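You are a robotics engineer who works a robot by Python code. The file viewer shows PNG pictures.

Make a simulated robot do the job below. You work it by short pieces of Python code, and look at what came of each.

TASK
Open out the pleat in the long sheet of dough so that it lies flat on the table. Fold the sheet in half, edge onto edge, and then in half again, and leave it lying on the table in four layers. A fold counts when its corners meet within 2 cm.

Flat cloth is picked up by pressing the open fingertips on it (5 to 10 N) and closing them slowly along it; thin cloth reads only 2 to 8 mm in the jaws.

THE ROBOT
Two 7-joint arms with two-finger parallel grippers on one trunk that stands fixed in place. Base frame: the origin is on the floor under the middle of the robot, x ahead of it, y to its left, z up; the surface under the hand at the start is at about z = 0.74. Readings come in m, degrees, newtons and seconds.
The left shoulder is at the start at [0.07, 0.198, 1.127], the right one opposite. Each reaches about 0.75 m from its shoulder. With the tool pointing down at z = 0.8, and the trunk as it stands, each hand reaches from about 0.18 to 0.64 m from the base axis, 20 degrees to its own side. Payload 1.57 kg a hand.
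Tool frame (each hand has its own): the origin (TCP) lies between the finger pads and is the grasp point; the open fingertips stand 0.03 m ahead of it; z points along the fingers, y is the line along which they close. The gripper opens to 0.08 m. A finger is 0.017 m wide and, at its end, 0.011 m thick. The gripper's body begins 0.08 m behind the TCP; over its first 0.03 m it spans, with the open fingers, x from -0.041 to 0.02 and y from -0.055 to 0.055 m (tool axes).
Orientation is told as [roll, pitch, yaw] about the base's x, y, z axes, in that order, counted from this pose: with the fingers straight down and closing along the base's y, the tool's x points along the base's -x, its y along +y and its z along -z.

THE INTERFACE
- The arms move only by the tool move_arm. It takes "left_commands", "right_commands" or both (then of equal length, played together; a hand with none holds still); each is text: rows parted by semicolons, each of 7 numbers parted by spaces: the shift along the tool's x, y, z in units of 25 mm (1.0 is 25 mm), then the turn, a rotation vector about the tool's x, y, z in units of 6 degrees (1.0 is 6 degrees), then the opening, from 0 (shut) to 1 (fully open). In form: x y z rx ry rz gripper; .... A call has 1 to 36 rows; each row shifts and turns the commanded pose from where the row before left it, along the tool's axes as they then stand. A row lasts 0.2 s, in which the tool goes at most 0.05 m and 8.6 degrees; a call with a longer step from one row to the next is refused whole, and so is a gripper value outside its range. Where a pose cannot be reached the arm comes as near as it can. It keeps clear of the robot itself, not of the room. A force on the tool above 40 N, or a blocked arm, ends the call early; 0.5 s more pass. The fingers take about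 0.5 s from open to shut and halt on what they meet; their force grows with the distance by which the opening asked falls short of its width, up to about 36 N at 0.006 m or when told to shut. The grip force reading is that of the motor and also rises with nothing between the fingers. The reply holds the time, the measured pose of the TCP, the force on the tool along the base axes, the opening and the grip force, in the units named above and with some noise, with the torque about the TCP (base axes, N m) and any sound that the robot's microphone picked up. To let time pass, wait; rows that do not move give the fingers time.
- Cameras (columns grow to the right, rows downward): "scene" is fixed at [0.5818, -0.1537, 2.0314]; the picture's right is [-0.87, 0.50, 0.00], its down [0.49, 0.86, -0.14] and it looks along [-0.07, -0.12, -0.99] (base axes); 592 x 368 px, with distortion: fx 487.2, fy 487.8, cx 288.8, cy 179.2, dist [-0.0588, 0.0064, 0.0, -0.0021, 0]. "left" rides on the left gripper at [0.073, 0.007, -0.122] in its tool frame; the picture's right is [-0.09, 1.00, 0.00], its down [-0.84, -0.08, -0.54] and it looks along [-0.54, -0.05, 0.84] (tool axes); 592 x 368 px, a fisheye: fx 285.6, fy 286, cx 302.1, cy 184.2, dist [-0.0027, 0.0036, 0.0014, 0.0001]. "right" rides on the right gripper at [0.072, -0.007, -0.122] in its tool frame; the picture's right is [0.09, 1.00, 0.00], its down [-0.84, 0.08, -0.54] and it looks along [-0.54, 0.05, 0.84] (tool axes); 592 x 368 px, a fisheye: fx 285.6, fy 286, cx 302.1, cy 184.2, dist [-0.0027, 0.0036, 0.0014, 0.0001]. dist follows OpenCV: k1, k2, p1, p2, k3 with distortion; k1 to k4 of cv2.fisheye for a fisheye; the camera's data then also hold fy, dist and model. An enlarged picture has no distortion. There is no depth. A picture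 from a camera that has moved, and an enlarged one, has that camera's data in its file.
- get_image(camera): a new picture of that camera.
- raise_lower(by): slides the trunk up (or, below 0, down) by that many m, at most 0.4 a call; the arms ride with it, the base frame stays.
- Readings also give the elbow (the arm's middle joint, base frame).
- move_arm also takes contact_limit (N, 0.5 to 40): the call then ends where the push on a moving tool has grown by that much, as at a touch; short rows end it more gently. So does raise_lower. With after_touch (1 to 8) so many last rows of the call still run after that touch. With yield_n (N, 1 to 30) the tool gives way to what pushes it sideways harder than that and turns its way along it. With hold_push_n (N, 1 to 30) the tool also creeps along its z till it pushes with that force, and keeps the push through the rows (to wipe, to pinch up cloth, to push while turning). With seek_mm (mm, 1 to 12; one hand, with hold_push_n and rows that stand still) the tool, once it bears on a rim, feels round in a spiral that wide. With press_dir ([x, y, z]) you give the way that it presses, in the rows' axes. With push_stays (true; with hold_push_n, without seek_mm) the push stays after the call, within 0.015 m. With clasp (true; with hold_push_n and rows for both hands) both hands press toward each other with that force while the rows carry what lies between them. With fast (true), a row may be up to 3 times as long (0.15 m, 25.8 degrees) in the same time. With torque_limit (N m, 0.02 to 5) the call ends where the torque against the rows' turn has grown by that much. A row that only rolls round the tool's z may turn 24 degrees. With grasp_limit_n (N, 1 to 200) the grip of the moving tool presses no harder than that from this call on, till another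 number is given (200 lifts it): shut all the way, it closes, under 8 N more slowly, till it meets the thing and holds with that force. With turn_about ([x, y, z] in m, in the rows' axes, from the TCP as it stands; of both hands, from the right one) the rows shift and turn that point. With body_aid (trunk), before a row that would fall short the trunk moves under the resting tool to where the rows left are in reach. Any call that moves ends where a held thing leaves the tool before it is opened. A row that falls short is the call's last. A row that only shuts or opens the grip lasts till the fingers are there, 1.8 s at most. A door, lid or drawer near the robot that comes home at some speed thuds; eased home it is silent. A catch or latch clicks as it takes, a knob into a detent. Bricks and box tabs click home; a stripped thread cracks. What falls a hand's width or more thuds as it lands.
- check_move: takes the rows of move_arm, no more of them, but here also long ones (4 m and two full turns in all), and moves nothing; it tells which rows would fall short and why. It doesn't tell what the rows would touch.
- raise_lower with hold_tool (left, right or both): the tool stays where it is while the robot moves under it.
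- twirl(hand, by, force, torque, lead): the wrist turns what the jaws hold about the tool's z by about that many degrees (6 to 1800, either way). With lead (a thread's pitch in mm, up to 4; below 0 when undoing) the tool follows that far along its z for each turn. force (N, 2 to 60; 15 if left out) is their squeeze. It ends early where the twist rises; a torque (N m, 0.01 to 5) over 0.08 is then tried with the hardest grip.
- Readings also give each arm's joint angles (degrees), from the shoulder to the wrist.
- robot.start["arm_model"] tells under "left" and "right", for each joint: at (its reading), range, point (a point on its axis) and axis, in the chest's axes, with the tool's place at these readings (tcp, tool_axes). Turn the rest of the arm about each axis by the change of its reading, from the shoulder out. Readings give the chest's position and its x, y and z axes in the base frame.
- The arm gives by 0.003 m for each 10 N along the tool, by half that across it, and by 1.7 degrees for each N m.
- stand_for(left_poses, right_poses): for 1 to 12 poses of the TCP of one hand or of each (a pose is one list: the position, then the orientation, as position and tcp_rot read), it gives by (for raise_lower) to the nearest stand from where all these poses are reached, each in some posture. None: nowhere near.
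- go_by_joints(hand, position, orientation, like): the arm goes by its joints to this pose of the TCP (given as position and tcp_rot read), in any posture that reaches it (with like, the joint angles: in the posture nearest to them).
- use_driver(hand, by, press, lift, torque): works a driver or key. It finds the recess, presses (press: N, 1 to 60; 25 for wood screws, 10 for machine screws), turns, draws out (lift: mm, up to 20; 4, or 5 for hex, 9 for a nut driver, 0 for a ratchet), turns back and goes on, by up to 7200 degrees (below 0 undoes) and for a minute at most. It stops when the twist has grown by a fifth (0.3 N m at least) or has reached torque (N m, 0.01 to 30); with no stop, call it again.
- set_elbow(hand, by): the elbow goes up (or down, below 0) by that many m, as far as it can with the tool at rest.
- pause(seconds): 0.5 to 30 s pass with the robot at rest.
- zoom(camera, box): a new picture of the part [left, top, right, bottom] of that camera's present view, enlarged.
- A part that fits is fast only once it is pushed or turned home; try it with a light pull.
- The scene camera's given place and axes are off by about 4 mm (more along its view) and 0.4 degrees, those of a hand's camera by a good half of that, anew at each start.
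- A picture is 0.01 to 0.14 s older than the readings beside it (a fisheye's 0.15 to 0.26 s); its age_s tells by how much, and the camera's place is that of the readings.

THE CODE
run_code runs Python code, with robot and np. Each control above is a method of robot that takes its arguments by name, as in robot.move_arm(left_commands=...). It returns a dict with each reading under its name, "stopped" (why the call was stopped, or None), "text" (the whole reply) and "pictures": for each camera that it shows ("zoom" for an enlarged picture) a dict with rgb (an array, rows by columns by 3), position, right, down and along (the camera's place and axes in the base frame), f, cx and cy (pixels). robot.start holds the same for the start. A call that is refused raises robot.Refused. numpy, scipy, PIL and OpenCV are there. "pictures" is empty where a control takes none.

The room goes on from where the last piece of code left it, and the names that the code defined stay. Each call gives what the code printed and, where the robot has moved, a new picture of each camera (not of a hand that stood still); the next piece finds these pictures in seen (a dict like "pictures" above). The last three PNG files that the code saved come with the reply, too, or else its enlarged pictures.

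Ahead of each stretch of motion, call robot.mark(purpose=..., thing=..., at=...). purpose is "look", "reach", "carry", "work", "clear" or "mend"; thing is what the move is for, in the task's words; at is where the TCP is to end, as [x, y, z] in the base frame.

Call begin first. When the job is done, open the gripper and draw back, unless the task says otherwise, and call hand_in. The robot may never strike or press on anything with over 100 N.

Request:
begin()

```text
The code runs in /workdir/runs/start0.
time_s: 0.0
left_position: [0.4761, 0.0598, 1.1457]
left_tcp_rot: [0.0, 0.0, 0.1]
left_ft_force: [-0.2, -1.0, 0.7]
left_moment: [-0.06, -0.02, 0.02]
left_width: 0.0798
left_gripper_force: 0.0
left_joint angles: [112.9, 19.8, -75.3, 78.6, 108.4, -115.2, 65.9]
left_elbow: [0.2915, 0.2567, 1.2269]
right_position: [0.4302, -0.3294, 1.1256]
right_tcp_rot: [0.0, 0.1, 0.1]
right_ft_force: [0.0, -1.0, -0.4]
right_moment: [0.03, -0.04, 0.01]
right_width: 0.0797
right_gripper_force: 0.0
right_joint angles: [128.7, 65.2, -96.8, 98.3, 111.1, -115.3, 36.9]
right_elbow: [0.1737, -0.4129, 1.2038]
trunk travel left (down, up): [-0.7, 0.24]
chest position: [0.0031, -0.0002, 1.1257]
chest axes: [[1.0, 0.0004, -0.0027], [-0.0004, 1.0, 0.0009], [0.0027, -0.0009, 1.0]]
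at 0 s; pictures: scene, right, left
```

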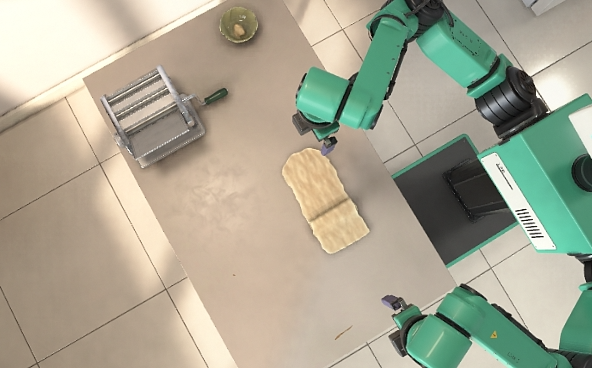

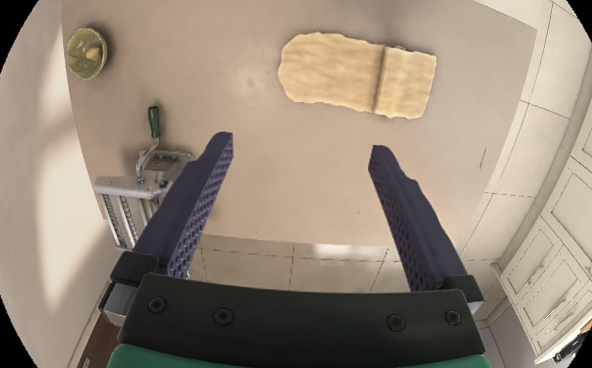

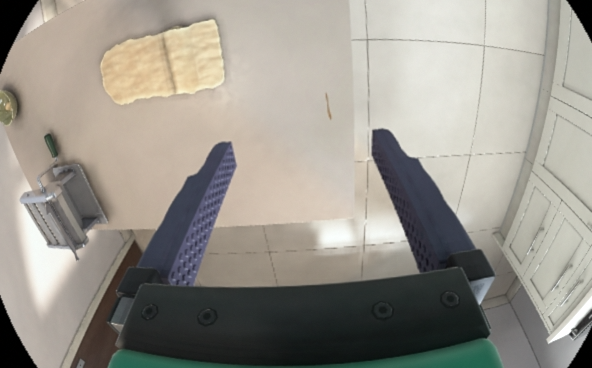

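```python
from PIL import Image
import cv2
print(robot.start.keys())
for k,v in robot.start['pictures'].items():
    print(k,{a:b for a,b in v.items() if a!='rgb'})
z1=robot.zoom(camera='scene',box=[245,135,405,265])
z2=robot.zoom(camera='right',box=[260,10,460,135])
z3=robot.zoom(camera='left',box=[80,5,250,115])
for z in (z1,z2,z3):
    print({a:b for a,b in z['pictures']['zoom'].items() if a!='rgb'}, z['pictures']['zoom']['rgb'].shape)
print(robot.start['arm_model'])
```

```text
dict_keys(['stopped', 'text', 'time_s', 'left_position', 'left_tcp_rot', 'left_ft_force', 'left_moment', 'left_width', 'left_gripper_force', 'left_joint angles', 'left_elbow', 'right_position', 'right_tcp_rot', 'right_ft_force', 'right_moment', 'right_width', 'right_gripper_force', 'right_joint angles', 'right_elbow', 'trunk travel left (down, up)', 'chest position', 'chest axes', 'pictures', 'arm_model'])
scene {'position': array([ 0.5818, -0.1537,  2.0314]), 'right': array([-0.8672,  0.4979,  0.    ]), 'down': array([ 0.4932,  0.8591, -0.1364]), 'along': array([-0.0679, -0.1183, -0.9906]), 'f': 487.2, 'cx': 288.8, 'cy': 179.2, 'fy': 487.8, 'dist': array([-0.0588,  0.0064,  0.    , -0.0021,  0.    ]), 'model': 'radial', 'age_s': 0.036}
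right {'position': array([ 0.3573, -0.3348,  1.2465]), 'right': array([-9.470e-02,  9.956e-01,  9.000e-04]), 'down': array([0.8371, 0.0792, 0.5413]), 'along': array([ 0.5388,  0.052 , -0.8408]), 'f': 285.6, 'cx': 302.1, 'cy': 184.2, 'fy': 286.0, 'dist': array([-0.0027,  0.0036,  0.0014,  0.0001]), 'model': 'fisheye', 'age_s': 0.196}
left {'position': array([0.403 , 0.0657, 1.2681]), 'right': array([0.0916, 0.9958, 0.0013]), 'down': array([ 0.8376, -0.0777,  0.5407]), 'along': array([ 0.5385, -0.0484, -0.8413]), 'f': 285.6, 'cx': 302.1, 'cy': 184.2, 'fy': 286.0, 'dist': array([-0.0027,  0.0036,  0.0014,  0.0001]), 'model': 'fisheye', 'age_s': 0.222}
{'position': array([ 0.5818, -0.1537,  2.0314]), 'right': array([-0.8672,  0.4979,  0.    ]), 'down': array([ 0.4932,  0.8591, -0.1364]), 'along': array([-0.0679, -0.1183, -0.9906]), 'f': 1392.4, 'cx': 191.3, 'cy': 126.7, 'age_s': 0.036} (373, 592, 3)
{'position': array([ 0.3573, -0.3348,  1.2465]), 'right': array([-9.470e-02,  9.956e-01,  9.000e-04]), 'down': array([0.8371, 0.0792, 0.5413]), 'along': array([ 0.5388,  0.052 , -0.8408]), 'f': 662.1, 'cx': 112.6, 'cy': 617.7, 'age_s': 0.196} (592, 592, 3)
{'position': array([0.403 , 0.0657, 1.2681]), 'right': array([0.0916, 0.9958, 0.0013]), 'down': array([ 0.8376, -0.0777,  0.5407]), 'along': array([ 0.5385, -0.0484, -0.8413]), 'f': 583.2, 'cx': 701.5, 'cy': 651.3, 'age_s': 0.222} (592, 592, 3)
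{'left': {'at': [112.86, 19.75, -75.29, 78.56, 108.41, -115.2, 65.88], 'range': [[-66.0, 170.0], [-23.0, 147.0], [-147.0, 147.0], [2.0, 144.0], [-164.0, 164.0], [-115.0, 115.0], [-172.0, 172.0]], 'point': [[0.0669, 0.1346, 0.0004], [0.0669, 0.1994, 0.0003], [0.1319, 0.2248, 0.0279], [0.289, 0.2586, 0.1023], [0.3451, 0.1976, 0.1493], [0.4691, 0.0612, 0.2326], [0.4694, 0.0612, 0.1776]], 'axis': [[0.0, -1.0, 0.0009], [-0.3911, 0.0009, 0.9204], [-0.8662, -0.3383, -0.3677], [0.4572, -0.2398, -0.8564], [-0.3694, 0.8248, -0.4282], [-0.912, -0.4101, -0.0033], [-0.004, 0.0011, 1.0]], 'slides': [False, False, False, False, False, False, False], 'tcp': [0.47, 0.061, 0.0226], 'tool_axes': [[-1.0, -0.0015, -0.004], [-0.0015, 1.0, -0.0011], [0.004, -0.0011, -1.0]]}, 'right': {'at': [128.73, 65.16, -96.82, 98.32, 111.14, -115.31, 36.86], 'range': [[-66.0, 170.0], [-23.0, 147.0], [-147.0, 147.0], [2.0, 144.0], [-164.0, 164.0], [-115.0, 115.0], [-172.0, 172.0]], 'point': [[0.0669, -0.1325, 0.0006], [0.0669, -0.1973, 0.0007], [0.0914, -0.2653, 0.0205], [0.1702, -0.4124, 0.0799], [0.2481, -0.386, 0.1283], [0.4223, -0.3263, 0.2119], [0.4225, -0.3264, 0.1569]], 'axis': [[0.0, -1.0, 0.0009], [0.6278, -0.0007, -0.7784], [0.327, -0.9072, 0.2646], [-0.5395, 0.0506, 0.8405], [0.7204, 0.5445, 0.4296], [0.6011, -0.7991, 0.0048], [0.0047, -0.0025, -1.0]], 'slides': [False, False, False, False, False, False, False], 'tcp': [0.4233, -0.3268, 0.0019], 'tool_axes': [[-1.0, -0.0017, -0.0047], [-0.0017, 1.0, -0.0025], [0.0047, -0.0025, -1.0]]}}
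at 0 s; pictures: 002_zoom.png, 003_zoom.png, 004_zoom.png
```

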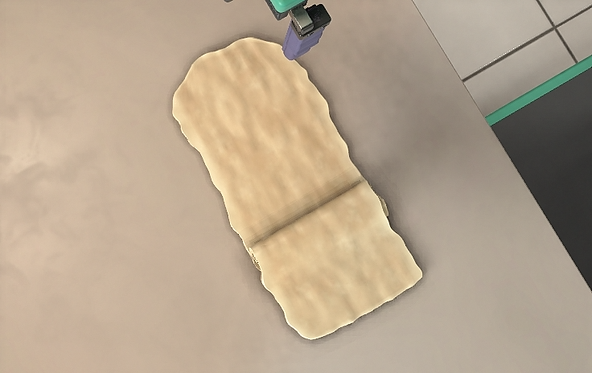

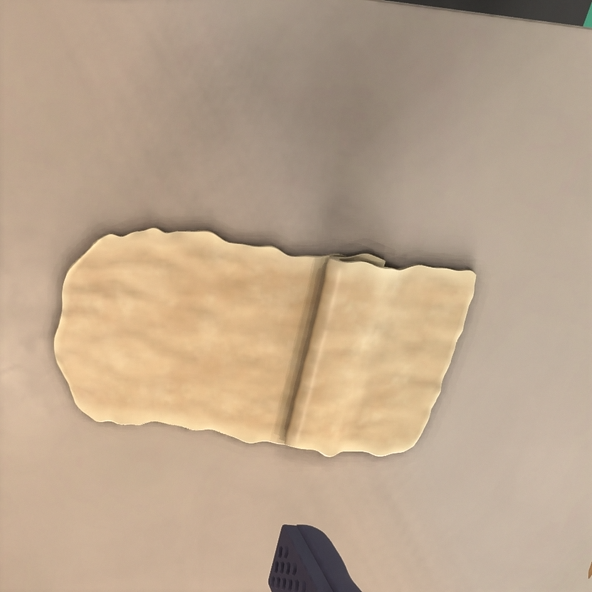

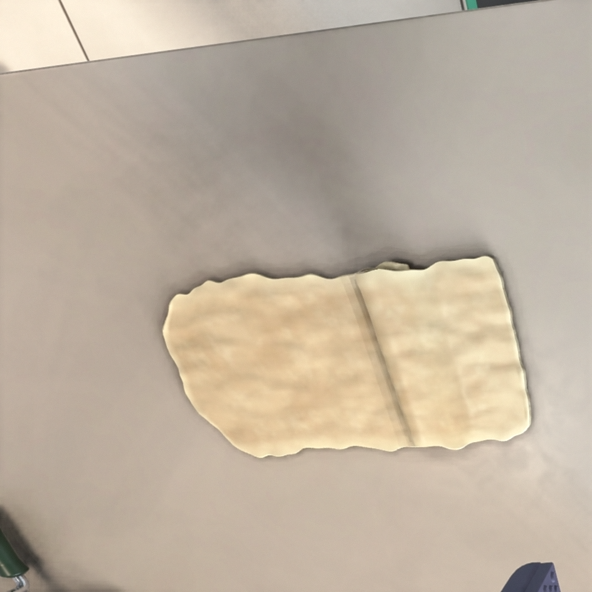

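```python
def proj(pic,P):
    P=np.asarray(P,float); d=P-pic['position']
    x=d@pic['right']; y=d@pic['down']; z=d@pic['along']
    a=x/z; b=y/z; m=pic.get('model'); fy=pic.get('fy',pic['f'])
    if m=='fisheye':
        k=pic['dist']; r=np.hypot(x,y)+1e-12; th=np.arctan2(r,z)
        td=th*(1+k[0]*th**2+k[1]*th**4+k[2]*th**6+k[3]*th**8); a=x/r*td; b=y/r*td
    elif m=='radial':
        k1,k2,p1,p2,k3=pic['dist']; r2=a*a+b*b; s=1+k1*r2+k2*r2**2+k3*r2**3
        a,b=a*s+2*p1*a*b+p2*(r2+2*a*a), b*s+p1*(r2+2*b*b)+2*p2*a*b
    return np.stack([pic['f']*a+pic['cx'],fy*b+pic['cy']],-1)
def ray(pic,u,v):
    m=pic.get('model'); K=np.array([[pic['f'],0,pic['cx']],[0,pic.get('fy',pic['f']),pic['cy']],[0,0,1.]])
    p=np.array([[[u,v]]],float)
    if m=='fisheye': a,b=cv2.fisheye.undistortPoints(p,K,np.array(pic['dist'],float))[0,0]
    elif m=='radial': a,b=cv2.undistortPoints(p,K,np.array(pic['dist'],float))[0,0]
    else: a,b=(u-K[0,2])/K[0,0],(v-K[1,2])/K[1,1]
    d=a*pic['right']+b*pic['down']+pic['along']; return d/np.linalg.norm(d)
def onz(pic,u,v,z=0.74):
    d=ray(pic,u,v); return pic['position']+d*(z-pic['position'][2])/d[2]
def tri(obs):
    A=np.zeros((3,3));b=np.zeros(3)
    for pic,u,v in obs:
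        d=ray(pic,u,v);M=np.eye(3)-np.outer(d,d);A+=M;b+=M@pic['position']
    P=np.linalg.solve(A,b)
    return P,[np.round(proj(pic,P)-[u,v],1) for pic,u,v in obs]
def ortho(pic,z=0.742,xr=(0.26,0.56),yr=(-0.36,0.14),res=0.0005,grid=True):
    # picture: right = -y, up = +x
    xs=np.arange(xr[1],xr[0],-res); ys=np.arange(yr[1],yr[0],-res)
    X,Y=np.meshgrid(xs,ys,indexing='ij'); P=np.stack([X,Y,np.full_like(X,z)],-1)
    uv=proj(pic,P).astype(np.float32)
    im=cv2.remap(np.ascontiguousarray(pic['rgb']),uv[...,0],uv[...,1],cv2.INTER_CUBIC)
    if grid:
        g=im.copy()
        for x in np.arange(np.ceil(xr[0]/.02)*.02,xr[1],.02):
            r=int(round((xr[1]-x)/res)); cv2.line(g,(0,r),(g.shape[1],r),(0,0,255),1)
        for y in np.arange(np.ceil(yr[0]/.02)*.02,yr[1],.02):
            c=int(round((yr[1]-y)/res)); cv2.line(g,(c,0),(c,g.shape[0]),(0,0,255),1)
        im=cv2.addWeighted(im,.8,g,.2,0)
        for x in np.arange(np.ceil(xr[0]/.02)*.02,xr[1],.02):
            r=int(round((xr[1]-x)/res)); cv2.putText(im,'%.2f'%x,(0,r),0,.35,(0,0,0),1)
        for y in np.arange(np.ceil(yr[0]/.02)*.02,yr[1],.02):
            c=int(round((yr[1]-y)/res)); cv2.putText(im,'%d'%round(y*100),(c-8,10),0,.35,(0,0,0),1)
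    return im
S,Rr,L=[z['pictures']['zoom'] for z in (z1,z2,z3)]
print(tri([(S,422,274),(Rr,475,271),(L,490,257)]))
print(tri([(S,308,339),(Rr,409,450),(L,527,430)]))
print(tri([(S,387,215),(Rr,385,262),(L,408,267)]))
print(tri([(S,251,247),(Rr,287,444),(L,414,446)]))
for n,p in (('s',S),('r',Rr),('l',L)):
    Image.fromarray(ortho(p)).save(f'o_{n}.png')
for c in [(85,78),(455,285)]:
    print(onz(robot.start['pictures']['scene'],*c))
print(onz(robot.start['pictures']['scene'],238,368),onz(robot.start['pictures']['scene'],330,368),onz(robot.start['pictures']['scene'],283,0))
```

```text
(array([ 0.37794588, -0.08642058,  0.74760023]), [array([-1.5, -3. ]), array([ 3.2, -1.3]), array([2.9, 1.8])])
(array([ 0.49986055, -0.08920759,  0.74978578]), [array([-3.4, -3.8]), array([ 4.6, -2.1]), array([2.7, 1.2])])
(array([ 0.37833522, -0.14867954,  0.74913167]), [array([-1.6, -2.7]), array([ 3.3, -1.4]), array([2.5, 1.6])])
(array([ 0.50247896, -0.18621556,  0.75726696]), [array([-2.1, -3.4]), array([ 3.7, -1.4]), array([2.2, 1.3])])
[ 0.84360279 -0.83681753  0.74      ]
[0.25381174 0.15261347 0.74      ]
[0.84860797 0.05044499 0.74      ] [0.64427471 0.16808774 0.74      ] [ 0.25160155 -0.76121006  0.74      ]
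at 0 s; pictures: o_s.png, o_r.png, o_l.png
```

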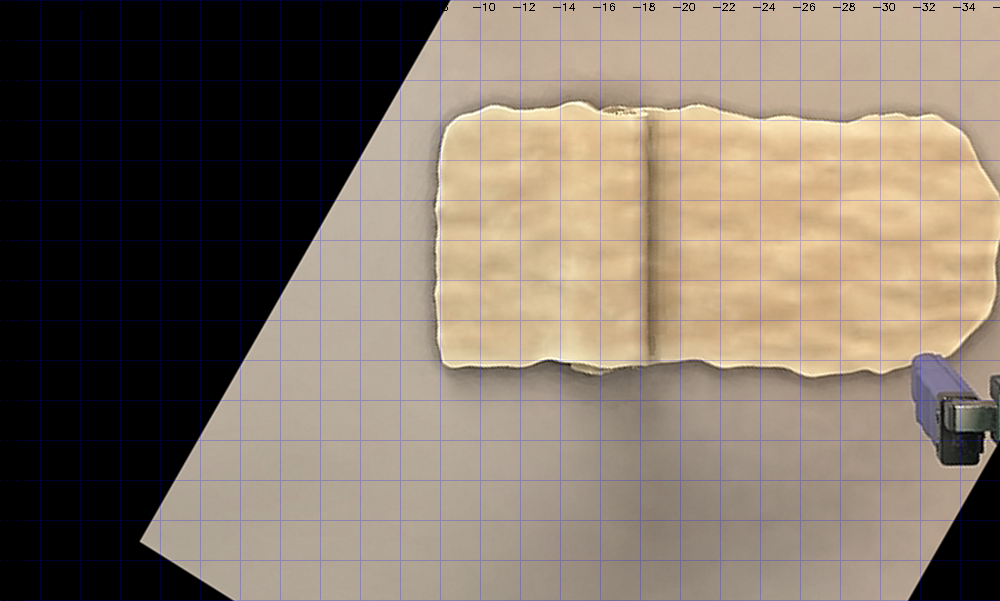

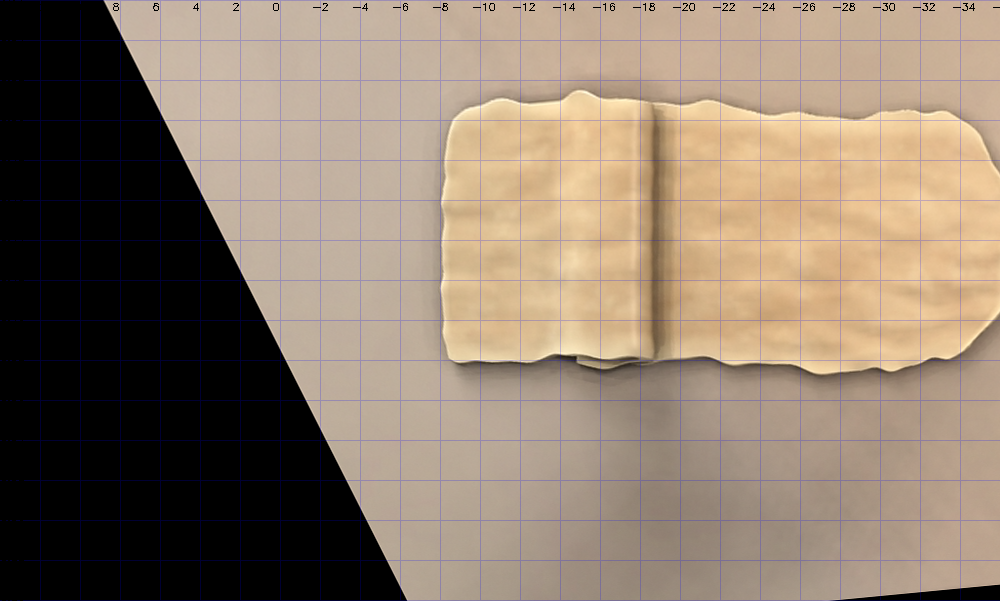

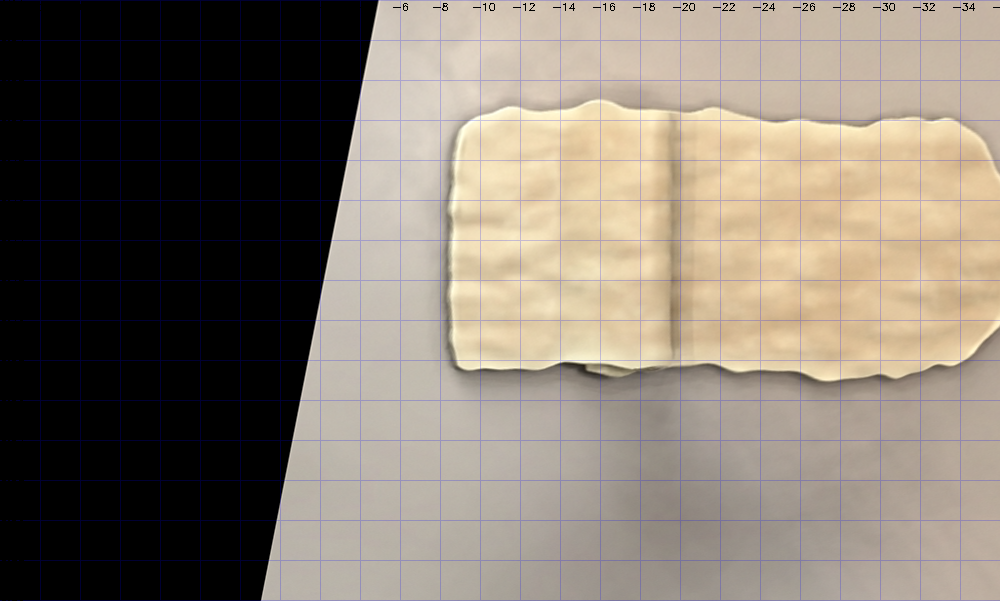

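```python
za=robot.zoom(camera='right',box=[365,30,445,80])
zb=robot.zoom(camera='right',box=[265,25,345,110])
zc=robot.zoom(camera='scene',box=[275,140,345,200])
```

```text
at 0 s; pictures: 005_zoom.png, 006_zoom.png, 007_zoom.png
```

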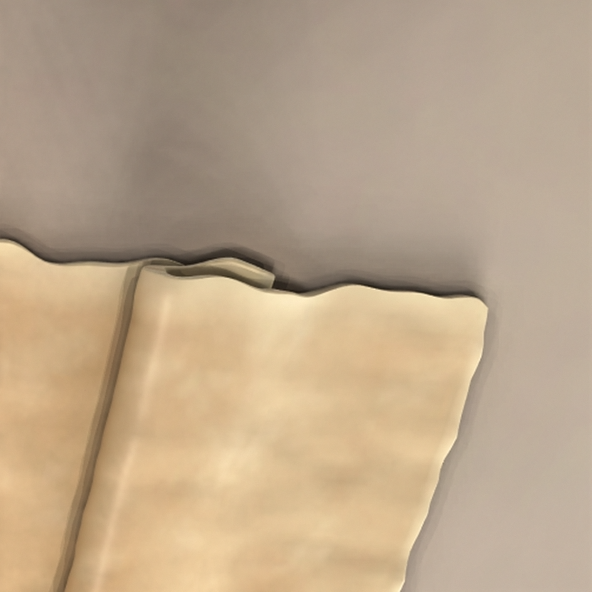

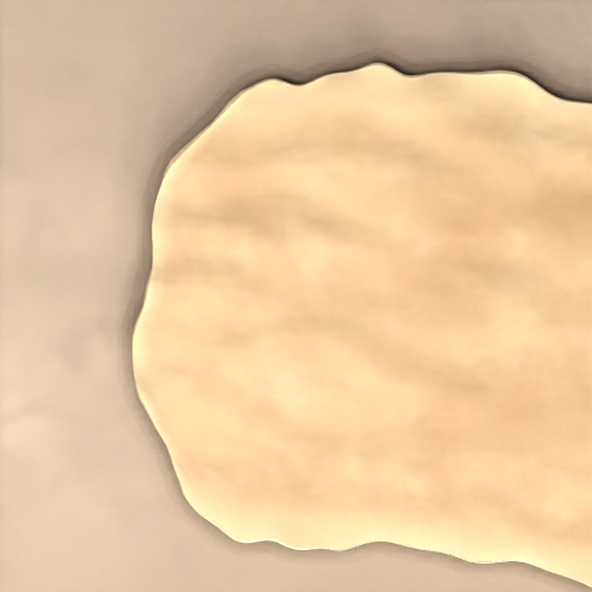

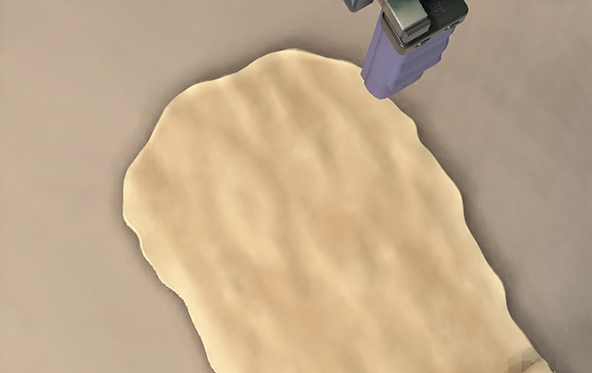

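```python
from scipy.spatial.transform import Rotation as Rot, Slerp
from scipy.interpolate import CubicSpline
R0=np.diag([-1.,1,-1])
def Rof(rpy): return Rot.from_euler('xyz',rpy,degrees=True).as_matrix()@R0
def rpyof(R): return Rot.from_matrix(R@R0.T).as_euler('xyz',degrees=True)
def RB(tilt,yaw):
    # yaw about z, then tilt about base x; tilt>0: fingers point to +y
    return Rot.from_euler('x',tilt,degrees=True).as_matrix()@Rof([0,0,yaw])
st=dict(robot.start)
def upd(r):
    for k,v in r.items():
        if k!='pictures': st[k]=v
    return r
def pose(h): return np.array(st[h+'_position'],float),Rof(st[h+'_tcp_rot'])
def rows_of(p,R,way):
    out=[]
    for q,Q,g in way:
        d=R.T@(np.asarray(q)-p)/0.025; w=Rot.from_matrix(R.T@Q).as_rotvec(degrees=True)/6
        out.append(' '.join('%.4f'%a for a in [*d,*w,g])); p,R=np.asarray(q),Q
    return '; '.join(out)
def ease(n):
    t=np.arange(1,n+1)/n; return 0.25*t+0.75*(3*t*t-2*t**3)
def bez(P,s):
    P=[np.asarray(a,float) for a in P]
    while len(P)>1: P=[(1-s)*a+s*b for a,b in zip(P[:-1],P[1:])]
    return P[0]
def curve(P,Ra,Rb,ga,gb,n,rot_end=1.0,rot_start=0.0):
    sl=Slerp([0,1],Rot.from_matrix([Ra,Rb])); w=[]
    for s in ease(n):
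        u=float(np.clip((s-rot_start)/(rot_end-rot_start),0,1))
        w.append((bez(P,s),sl(u).as_matrix(),ga+(gb-ga)*u))
    return w
def steps(p,R,way):
    a=[];b=[]
    for q,Q,g in way:
        a.append(np.linalg.norm(q-p));b.append(np.degrees(Rot.from_matrix(R.T@Q).magnitude()));p,R=q,Q
    return round(max(a),4),round(max(b),1)
def show(r,h):
    print(r['stopped'],'t',r['time_s'],{k[len(h)+1:]:v for k,v in r.items() if k.startswith(h+'_')})
def fk(h,q,chest=None):
    m=robot.start['arm_model'][h]; T=np.eye(4); pts=[]
    for i in range(7):
        a=np.array(m['axis'][i]);a/=np.linalg.norm(a);p=np.array(m['point'][i])
        pts.append((T@np.r_[p,1])[:3])
        Rm=Rot.from_rotvec(a*np.radians(q[i]-m['at'][i])).as_matrix()
        M=np.eye(4);M[:3,:3]=Rm;M[:3,3]=p-Rm@p;T=T@M
    c=np.array(st['chest position'] if chest is None else chest)
    return (T@np.r_[m['tcp'],1])[:3]+c, T[:3,:3]@np.array(m['tool_axes']).T, np.array(pts)+c
print(fk('left',st['left_joint angles'])[:2])
ZT=0.745
p,R=pose('left'); Q=RB(-30,-90); print(Q.round(2),rpyof(Q))
tip=np.array([0.441,-0.094,ZT+0.03]); q=tip-0.03*Q[:,2]
way=curve([p,p+[-0.01,-0.05,-0.1],q+[0,0,0.12],q],R,Q,1,0.42,18,0.92)
print(steps(p,R,way))
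print(robot.check_move(left_commands=rows_of(p,R,way))['text'])
for y,t in [(-0.35,45),(-0.35,55),(0,-30),(0,-45),(0,-55),(-0.18,45)]:
  for yaw in (90,-90):
    Q=RB(t,yaw);q=np.array([0.44,y,ZT+0.005])-0.03*Q[:,2]
    print(y,t,yaw,robot.stand_for(right_poses=[list(q)+list(rpyof(Q))])['text'])
```

```text
(array([0.47312938, 0.06108883, 1.14855998]), array([[-9.99994471e-01, -2.19297164e-03,  4.94984953e-03],
       [-2.19306509e-03,  9.99998912e-01, -9.04967837e-04],
       [-4.94950759e-03, -9.09825421e-04, -9.99995945e-01]]))
[[-0.    1.    0.  ]
 [ 0.87  0.   -0.5 ]
 [-0.5  -0.   -0.87]] [-6.36110936e-15 -3.00000000e+01 -9.00000000e+01]
(np.float64(0.03), np.float64(7.8))
every row is in reach
-0.35 45 90 by: -0.2
-0.35 45 -90 by: -0.2
-0.35 55 90 by: -0.2
-0.35 55 -90 by: -0.2
0 -30 90 by: -0.1
0 -30 -90 by: -0.1
0 -45 90 by: None
0 -45 -90 by: None
0 -55 90 by: None
0 -55 -90 by: None
-0.18 45 90 by: -0.1
-0.18 45 -90 by: -0.1
at 0 s; pictures: scene
```

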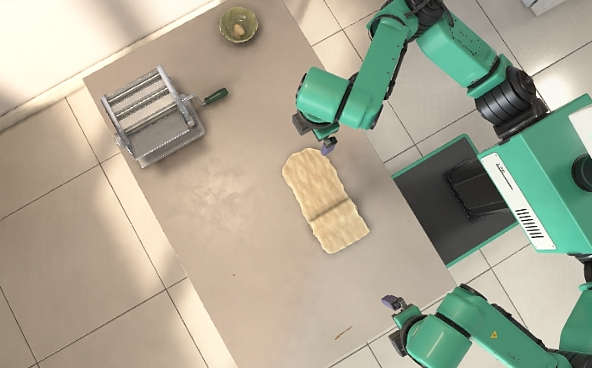

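```python
from scipy.optimize import least_squares
def ik(h,p,R,q0,dz=0,margin=3):
    m=robot.start['arm_model'][h]; rg=np.array(m['range']); c=np.array(robot.start['chest position'])+[0,0,dz]
    lo,hi=rg[:,0]+margin,rg[:,1]-margin
    def f(q):
        a,A,_=fk(h,q,c); return np.r_[(a-p)*100,Rot.from_matrix(A@R.T).as_rotvec()*20,(q-q0)*0.0005]
    q0=np.clip(np.array(q0,float),lo+.1,hi-.1)
    s=least_squares(f,q0,bounds=(lo,hi),max_nfev=40)
    a,A,pts=fk(h,s.x,c)
    return s.x,np.linalg.norm(a-p),np.degrees(Rot.from_matrix(A@R.T).magnitude()),pts
a,A,pts=fk('right',st['right_joint angles']); print(np.linalg.norm(pts[3]-pts[1]),np.linalg.norm(pts[5]-pts[3]),np.linalg.norm(a-pts[5]))
for dz in (0,-0.1):
  for h,L_ in (('right',[(-0.35,45),(-0.35,55),(0,-20),(0,-30),(0,-45),(-0.18,45),(-0.18,-45),(-0.35,-45)]),('left',[(0,-45),(0,45),(-0.18,0),(-0.18,20),(-0.18,30)])):
    for y,t in L_:
        Q=RB(t,90 if h=='right' else -90);q=np.array([0.44,y,ZT+0.005])-0.03*Q[:,2]
        q0=np.array(st[h+'_joint angles']);q0[6]-=90
        x,e,ea,pts=ik(h,q,Q,q0,dz)
        print(dz,h,y,t,x.round(),round(e,4),round(ea,1),pts[3].round(2))
```

```text
0.25141905171728385 0.29730863205216707 0.21000297616290975
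0 right -0.35 45 [  65.   58.  -87.   45.  137.  -84. -115.] 0.0 0.0 [ 0.21 -0.39  1.06]
0 right -0.35 55 [  50.   41.  -22.   23.   91. -104. -120.] 0.0063 1.8 [ 0.24 -0.35  1.02]
0 right 0 -20 [  84.   -2. -114.   78.   86.  -85.   -8.] 0.0 0.0 [ 0.32 -0.16  1.09]
0 right 0 -30 [  81.  -14. -118.   63.   88.  -93.  -11.] 0.0 0.0 [ 0.3  -0.12  1.08]
0 right 0 -45 [  63.  -20. -103.   48.   59. -111.  -18.] 0.0136 3.9 [ 0.27 -0.09  1.02]
0 right -0.18 45 [  75.   63. -102.   89.  134.  -53.  -90.] 0.0 0.0 [ 0.2  -0.41  1.09]
0 right -0.18 -45 [  82.   12. -123.   88.   75. -100.   -8.] 0.0 0.0 [ 0.31 -0.23  1.08]
0 right -0.35 -45 [  84.   43. -126.  100.   58.  -93.  -20.] 0.0 0.0 [ 0.27 -0.35  1.09]
0 left 0 -45 [ 60.  46. -87. 102.  99. -41. -50.] 0.0 0.0 [0.24 0.36 1.03]
0 left 0 45 [  63.  -20. -103.   48.   59. -111.  -18.] 0.0142 4.1 [0.27 0.09 1.02]
0 left -0.18 0 [ 70. -20. -96.  54.  74. -77. -14.] 0.0094 2.7 [0.28 0.09 1.05]
0 left -0.18 20 [ 69. -20. -97.  59.  67. -87.  -8.] 0.0448 13.4 [0.28 0.09 1.04]
0 left -0.18 30 [ 68. -20. -98.  61.  63. -92.  -7.] 0.0629 18.9 [0.28 0.09 1.04]
-0.1 right -0.35 45 [  82.   71.  -93.   66.  137.  -86. -101.] 0.0 0.0 [ 0.17 -0.43  1.01]
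-0.1 right -0.35 55 [  76.   64.  -89.   48.  146.  -96. -110.] 0.0 0.0 [ 0.2  -0.41  0.99]
-0.1 right 0 -20 [  98.    2. -108.   87.   97.  -93.   -7.] 0.0 0.0 [ 0.32 -0.18  1.05]
-0.1 right 0 -30 [  96.   -8. -111.   76.   97. -100.   -9.] 0.0 0.0 [ 0.31 -0.14  1.04]
-0.1 right 0 -45 [  88.  -20. -113.   60.   91. -112.  -13.] 0.0051 1.8 [ 0.3  -0.09  1.01]
-0.1 right -0.18 45 [  93.   72. -106.  102.  133.  -59.  -77.] 0.0 0.0 [ 0.17 -0.43  1.02]
-0.1 right -0.18 -45 [  97.   18. -119.  101.   85. -107.   -9.] 0.0 0.0 [ 0.32 -0.25  1.04]
-0.1 right -0.35 -45 [  93.   52. -119.  113.   62. -106.  -26.] 0.0 0.0 [ 0.24 -0.38  1.02]
-0.1 left 0 -45 [ 71.  52. -84. 114. 103. -48. -40.] 0.0 0.0 [0.24 0.38 0.97]
-0.1 left 0 45 [  88.  -20. -113.   60.   91. -112.  -12.] 0.0057 2.0 [0.3  0.09 1.01]
-0.1 left -0.18 0 [ 84. -20. -92.  58.  85. -87. -12.] 0.0036 1.1 [0.29 0.09 1.  ]
-0.1 left -0.18 20 [ 84. -20. -93.  64.  80. -95.  -7.] 0.0395 11.9 [0.29 0.09 1.  ]
-0.1 left -0.18 30 [  83.  -20.  -94.   66.   77. -100.   -6.] 0.058 17.3 [0.29 0.09 1.  ]
at 0 s; pictures: none, as the robot has not moved
```

```python
p,R=pose('left'); Q=RB(-30,-90)
tip=np.array([0.441,-0.098,ZT+0.025]); q=tip-0.03*Q[:,2]
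way=curve([p,p+[-0.01,-0.05,-0.1],q+[0,0,0.12],q],R,Q,1,0.45,18,0.92)
robot.mark(purpose='reach',thing='left end of the sheet of dough',at=list(q-[0,0,0.025]))
r=upd(robot.move_arm(left_commands=rows_of(p,R,way))); show(r,'left'); print(q)
```

```text
None t 4.6 {'position': [0.4418, -0.0813, 0.7974], 'tcp_rot': [0.0, -29.8, -90.0], 'ft_force': [-0.6, 0.2, -1.1], 'moment': [0.01, -0.01, 0.01], 'width': 0.0359, 'gripper_force': 0.1, 'joint angles': [73.3, 24.0, -98.0, 98.8, 80.3, -49.0, -16.0], 'elbow': [0.2983, 0.2727, 1.0566]}
[ 0.441      -0.083       0.79598076]
at 5 s; pictures: scene, left
```

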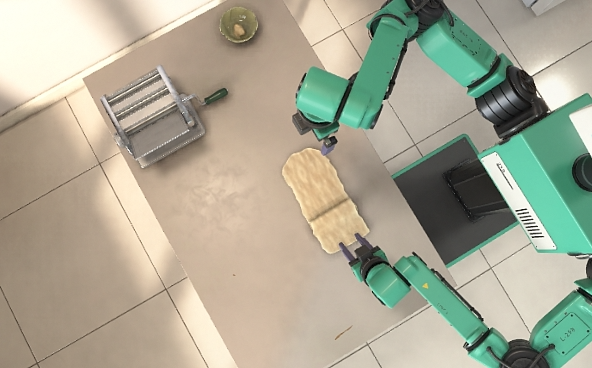

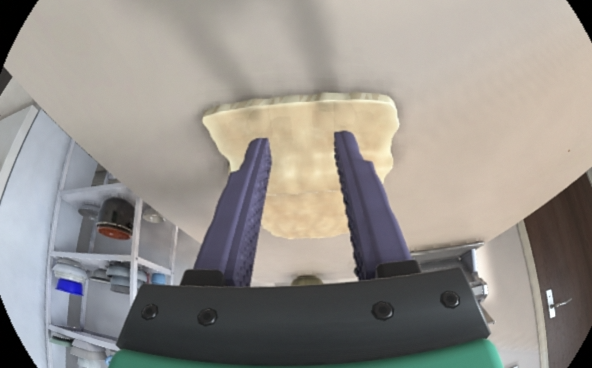

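```python
za=robot.zoom(camera='left',box=[190,70,410,200])['pictures']['zoom']
zb=robot.zoom(camera='right',box=[380,20,480,130])['pictures']['zoom']
zc=robot.zoom(camera='scene',box=[305,205,395,275])['pictures']['zoom']
pl=seen['left']
for z in (0.742,0.746,0.75):
    print(z,onz(pl,204,118,z).round(4),onz(pl,300,101,z).round(4),onz(pl,396,104,z).round(4))
```

```text
0.742 [ 0.3738 -0.0934  0.742 ] [ 0.4391 -0.0881  0.742 ] [ 0.5021 -0.0961  0.742 ]
0.746 [ 0.3761 -0.0891  0.746 ] [ 0.4393 -0.084   0.746 ] [ 0.5002 -0.0917  0.746 ]
0.75 [ 0.3783 -0.0848  0.75  ] [ 0.4395 -0.0799  0.75  ] [ 0.4984 -0.0873  0.75  ]
at 5 s; pictures: 024_zoom.png, 025_zoom.png, 026_zoom.png
```

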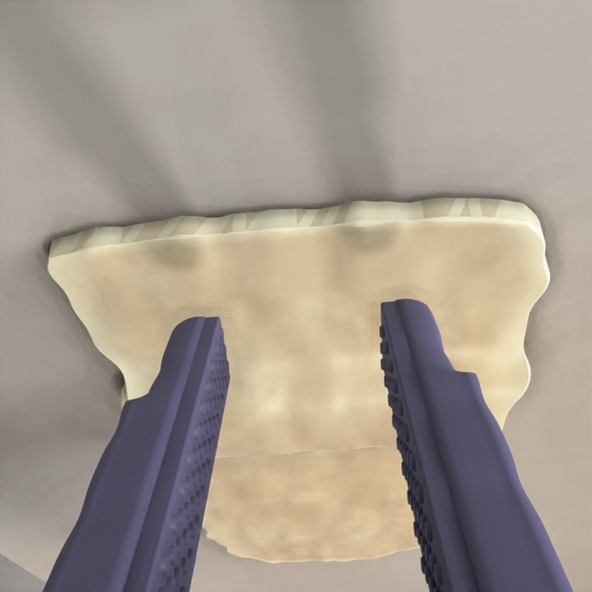

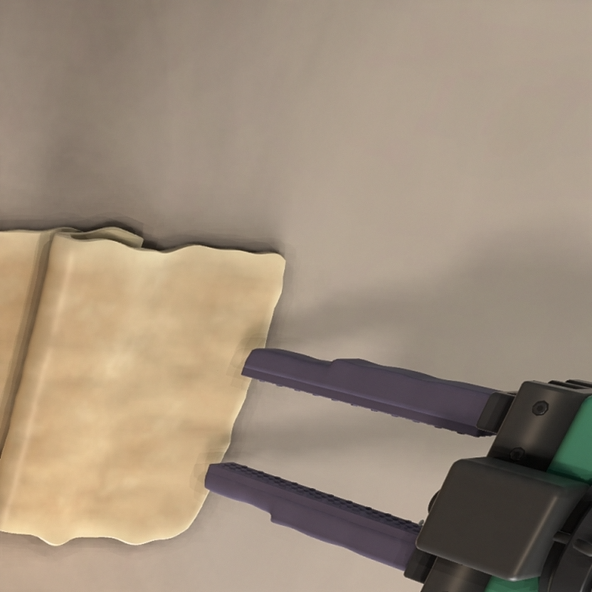

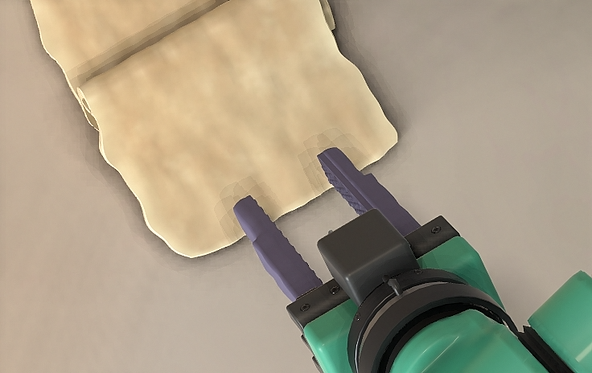

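```python
p,R=pose('left'); Q=RB(-30,-90)
q=np.array([0.440,-0.0845,0.768])
way=[(p+(q-p)*s*np.array([1,1,1]),Q,0.45) for s in (0.18,0.36,0.52,0.64,0.74,0.82,0.88,0.94,1.0,1.06,1.12)]
robot.mark(purpose='reach',thing='left end of the sheet of dough',at=[0.44,-0.0845,0.773])
r=upd(robot.move_arm(left_commands=rows_of(p,R,way),contact_limit=3)); show(r,'left')
```

```text
stopped in row 8 (left hand): the force on the tool changed by as much as was asked; the commanded pose now lies on the row's line, as far along as the tool got t 6.8 {'position': [0.439, -0.0848, 0.7752], 'tcp_rot': [0.0, -29.8, -90.0], 'ft_force': [-0.7, 0.1, 1.5], 'moment': [-0.01, 0.05, 0.0], 'width': 0.0359, 'gripper_force': 0.0, 'joint angles': [70.7, 22.3, -99.1, 95.7, 78.6, -47.1, -16.9], 'elbow': [0.2979, 0.2688, 1.043]}
at 7 s; pictures: scene, left
```

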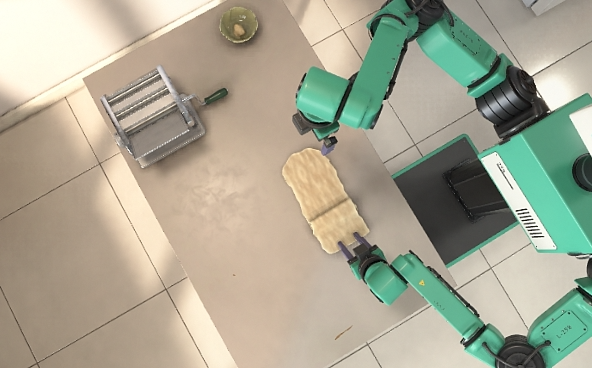

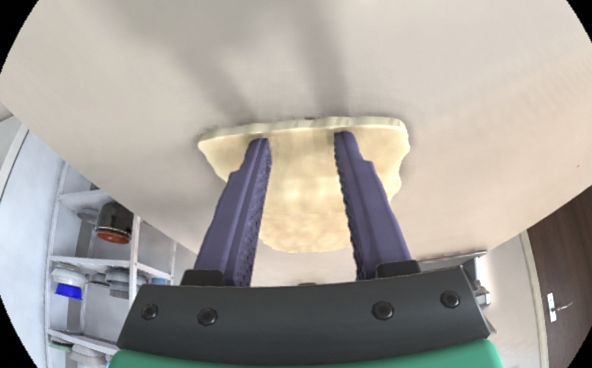

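```python
p,R=pose('left')
gs=[0.45]*3+list(np.linspace(0.45,0,13)[1:])+[0,0]
rows='; '.join('0 0 0 0 0 0 %.3f'%g for g in gs)
robot.mark(purpose='reach',thing='left end of the sheet of dough',at=list(p))
r=upd(robot.move_arm(left_commands=rows,hold_push_n=7,press_dir=[float(a) for a in R.T@[0,0,-1]],grasp_limit_n=18)); show(r,'left')
za=robot.zoom(camera='left',box=[190,70,410,200])['pictures']['zoom']
zb=robot.zoom(camera='right',box=[380,20,480,130])['pictures']['zoom']
zc=robot.zoom(camera='scene',box=[305,205,395,275])['pictures']['zoom']
```

```text
None t 10.6 {'position': [0.4391, -0.0856, 0.7737], 'tcp_rot': [0.2, -30.6, -90.1], 'ft_force': [-0.3, 2.0, 8.9], 'mean force': [0.1, 0.51, 6.41], 'moment': [-0.04, -0.02, 0.0], 'width': 0.0048, 'gripper_force': 17.2, 'joint angles': [70.1, 22.6, -98.9, 95.7, 78.2, -46.3, -17.3], 'elbow': [0.2968, 0.2716, 1.0441]}
at 11 s; pictures: scene, left, 030_zoom.png, 031_zoom.png, 032_zoom.png
```

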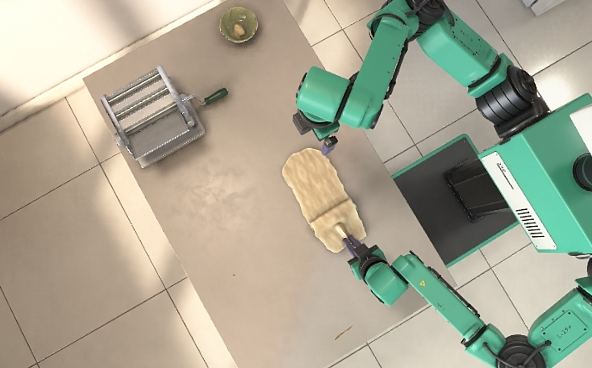

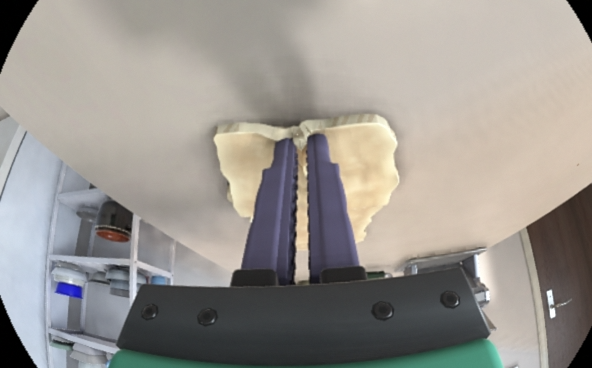

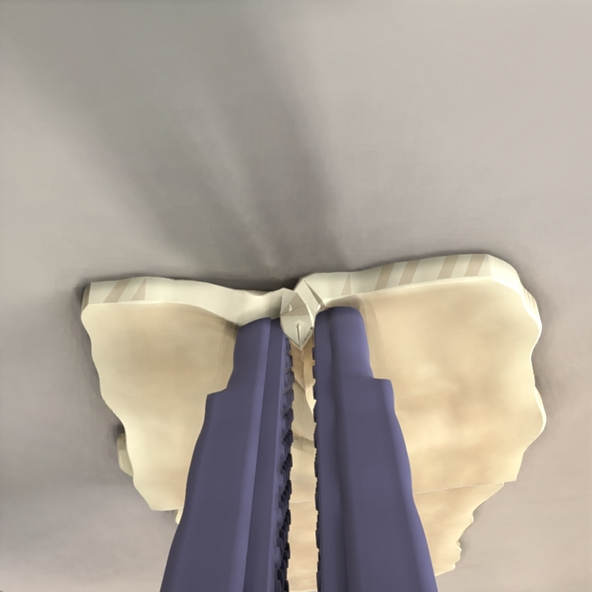

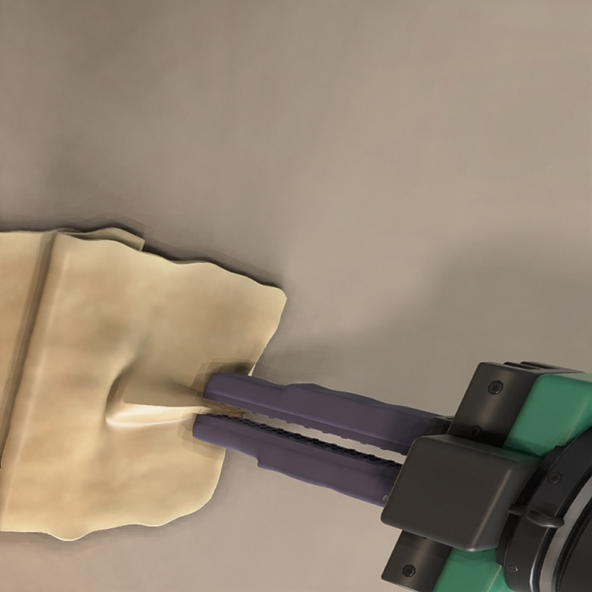

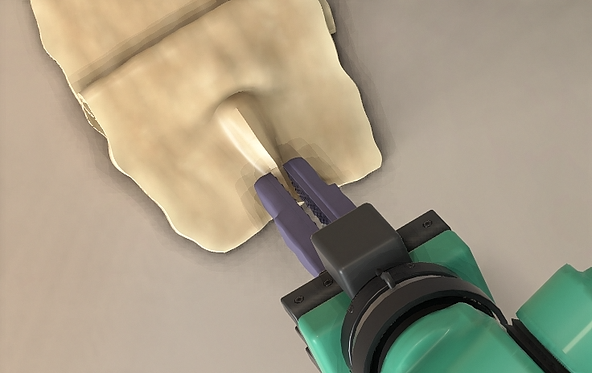

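```python
p,R=pose('left'); Q=RB(-30,-90)
q=p+[0,0.045,0.055]
way=curve([p,p+[0,0.005,0.04],q],R,Q,0,0,9)
robot.mark(purpose='work',thing='pleat in the sheet of dough',at=list(q))
r=upd(robot.move_arm(left_commands=rows_of(p,R,way))); show(r,'left')
za=robot.zoom(camera='left',box=[190,70,410,220])['pictures']['zoom']
zb=robot.zoom(camera='right',box=[370,15,500,135])['pictures']['zoom']
zc=robot.zoom(camera='scene',box=[290,185,410,285])['pictures']['zoom']
```

```text
None t 12.7 {'position': [0.4375, -0.0417, 0.8249], 'tcp_rot': [-0.1, -29.4, -89.9], 'ft_force': [0.0, -0.5, -1.1], 'moment': [0.04, -0.05, 0.0], 'width': 0.0047, 'gripper_force': 16.7, 'joint angles': [75.1, 33.5, -94.9, 107.4, 82.8, -53.0, -17.9], 'elbow': [0.2862, 0.313, 1.0673]}
at 13 s; pictures: scene, left, 035_zoom.png, 036_zoom.png, 037_zoom.png
```

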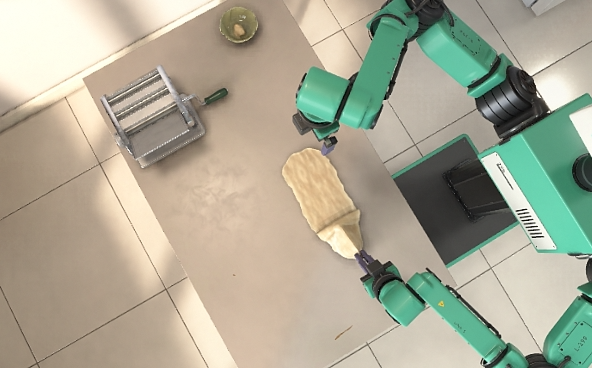

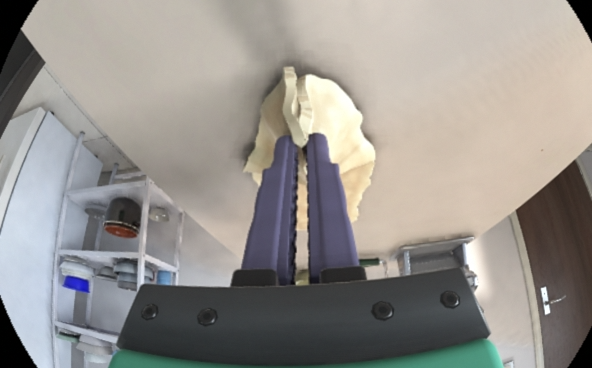

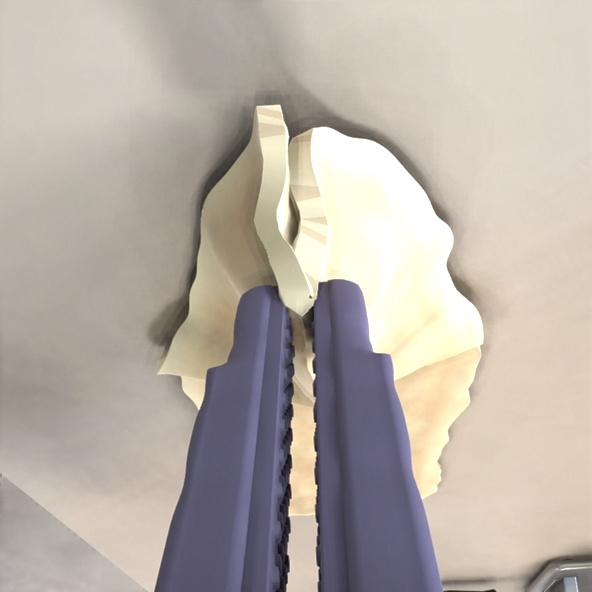

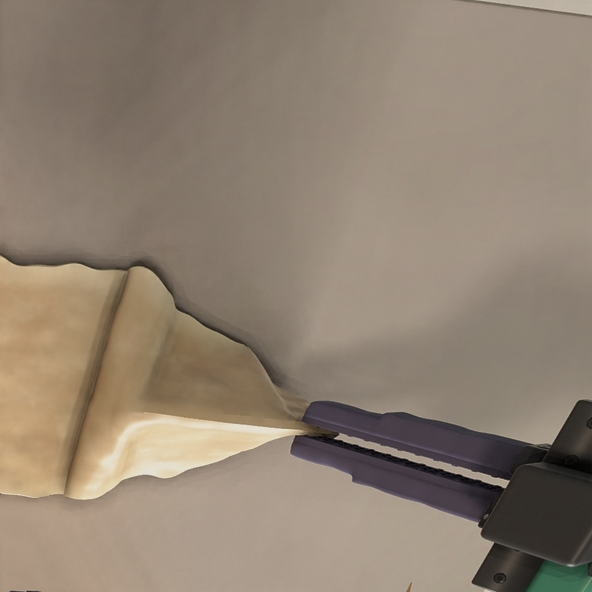

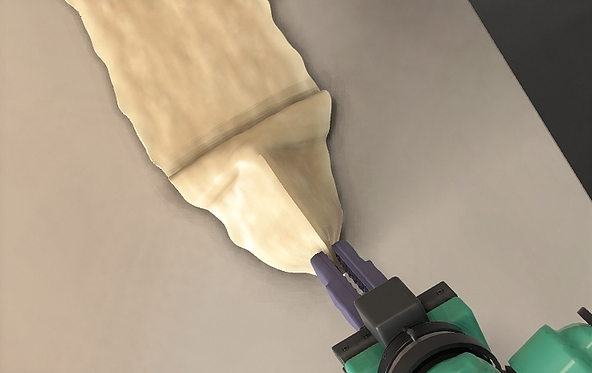

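```python
import time,os,shutil
print(os.cpu_count(), shutil.which('gcc'), shutil.which('cc'))
p,R=pose('left')
for nm,(u,v) in dict(near=(268,106),far=(300,133)).items():
    for z in (0.744,0.75,0.76): print(nm,z,onz(za,u,v,z).round(4))
Image.fromarray(ortho(seen['scene'],z=0.746,yr=(-0.40,0.10))).save('o_s.png')
zd=robot.zoom(camera='right',box=[410,50,470,110])['pictures']['zoom']
ze=robot.zoom(camera='scene',box=[312,205,382,270])['pictures']['zoom']
Image.fromarray(zd['rgb']).save('a.png');Image.fromarray(ze['rgb']).save('b.png')
```

```text
2 None None
near 0.744 [ 0.4322 -0.039   0.744 ]
near 0.75 [ 0.4327 -0.0342  0.75  ]
near 0.76 [ 0.4335 -0.0263  0.76  ]
far 0.744 [ 0.4398 -0.0486  0.744 ]
far 0.75 [ 0.44   -0.0435  0.75  ]
far 0.76 [ 0.4403 -0.0349  0.76  ]
at 13 s; pictures: o_s.png, a.png, b.png
```

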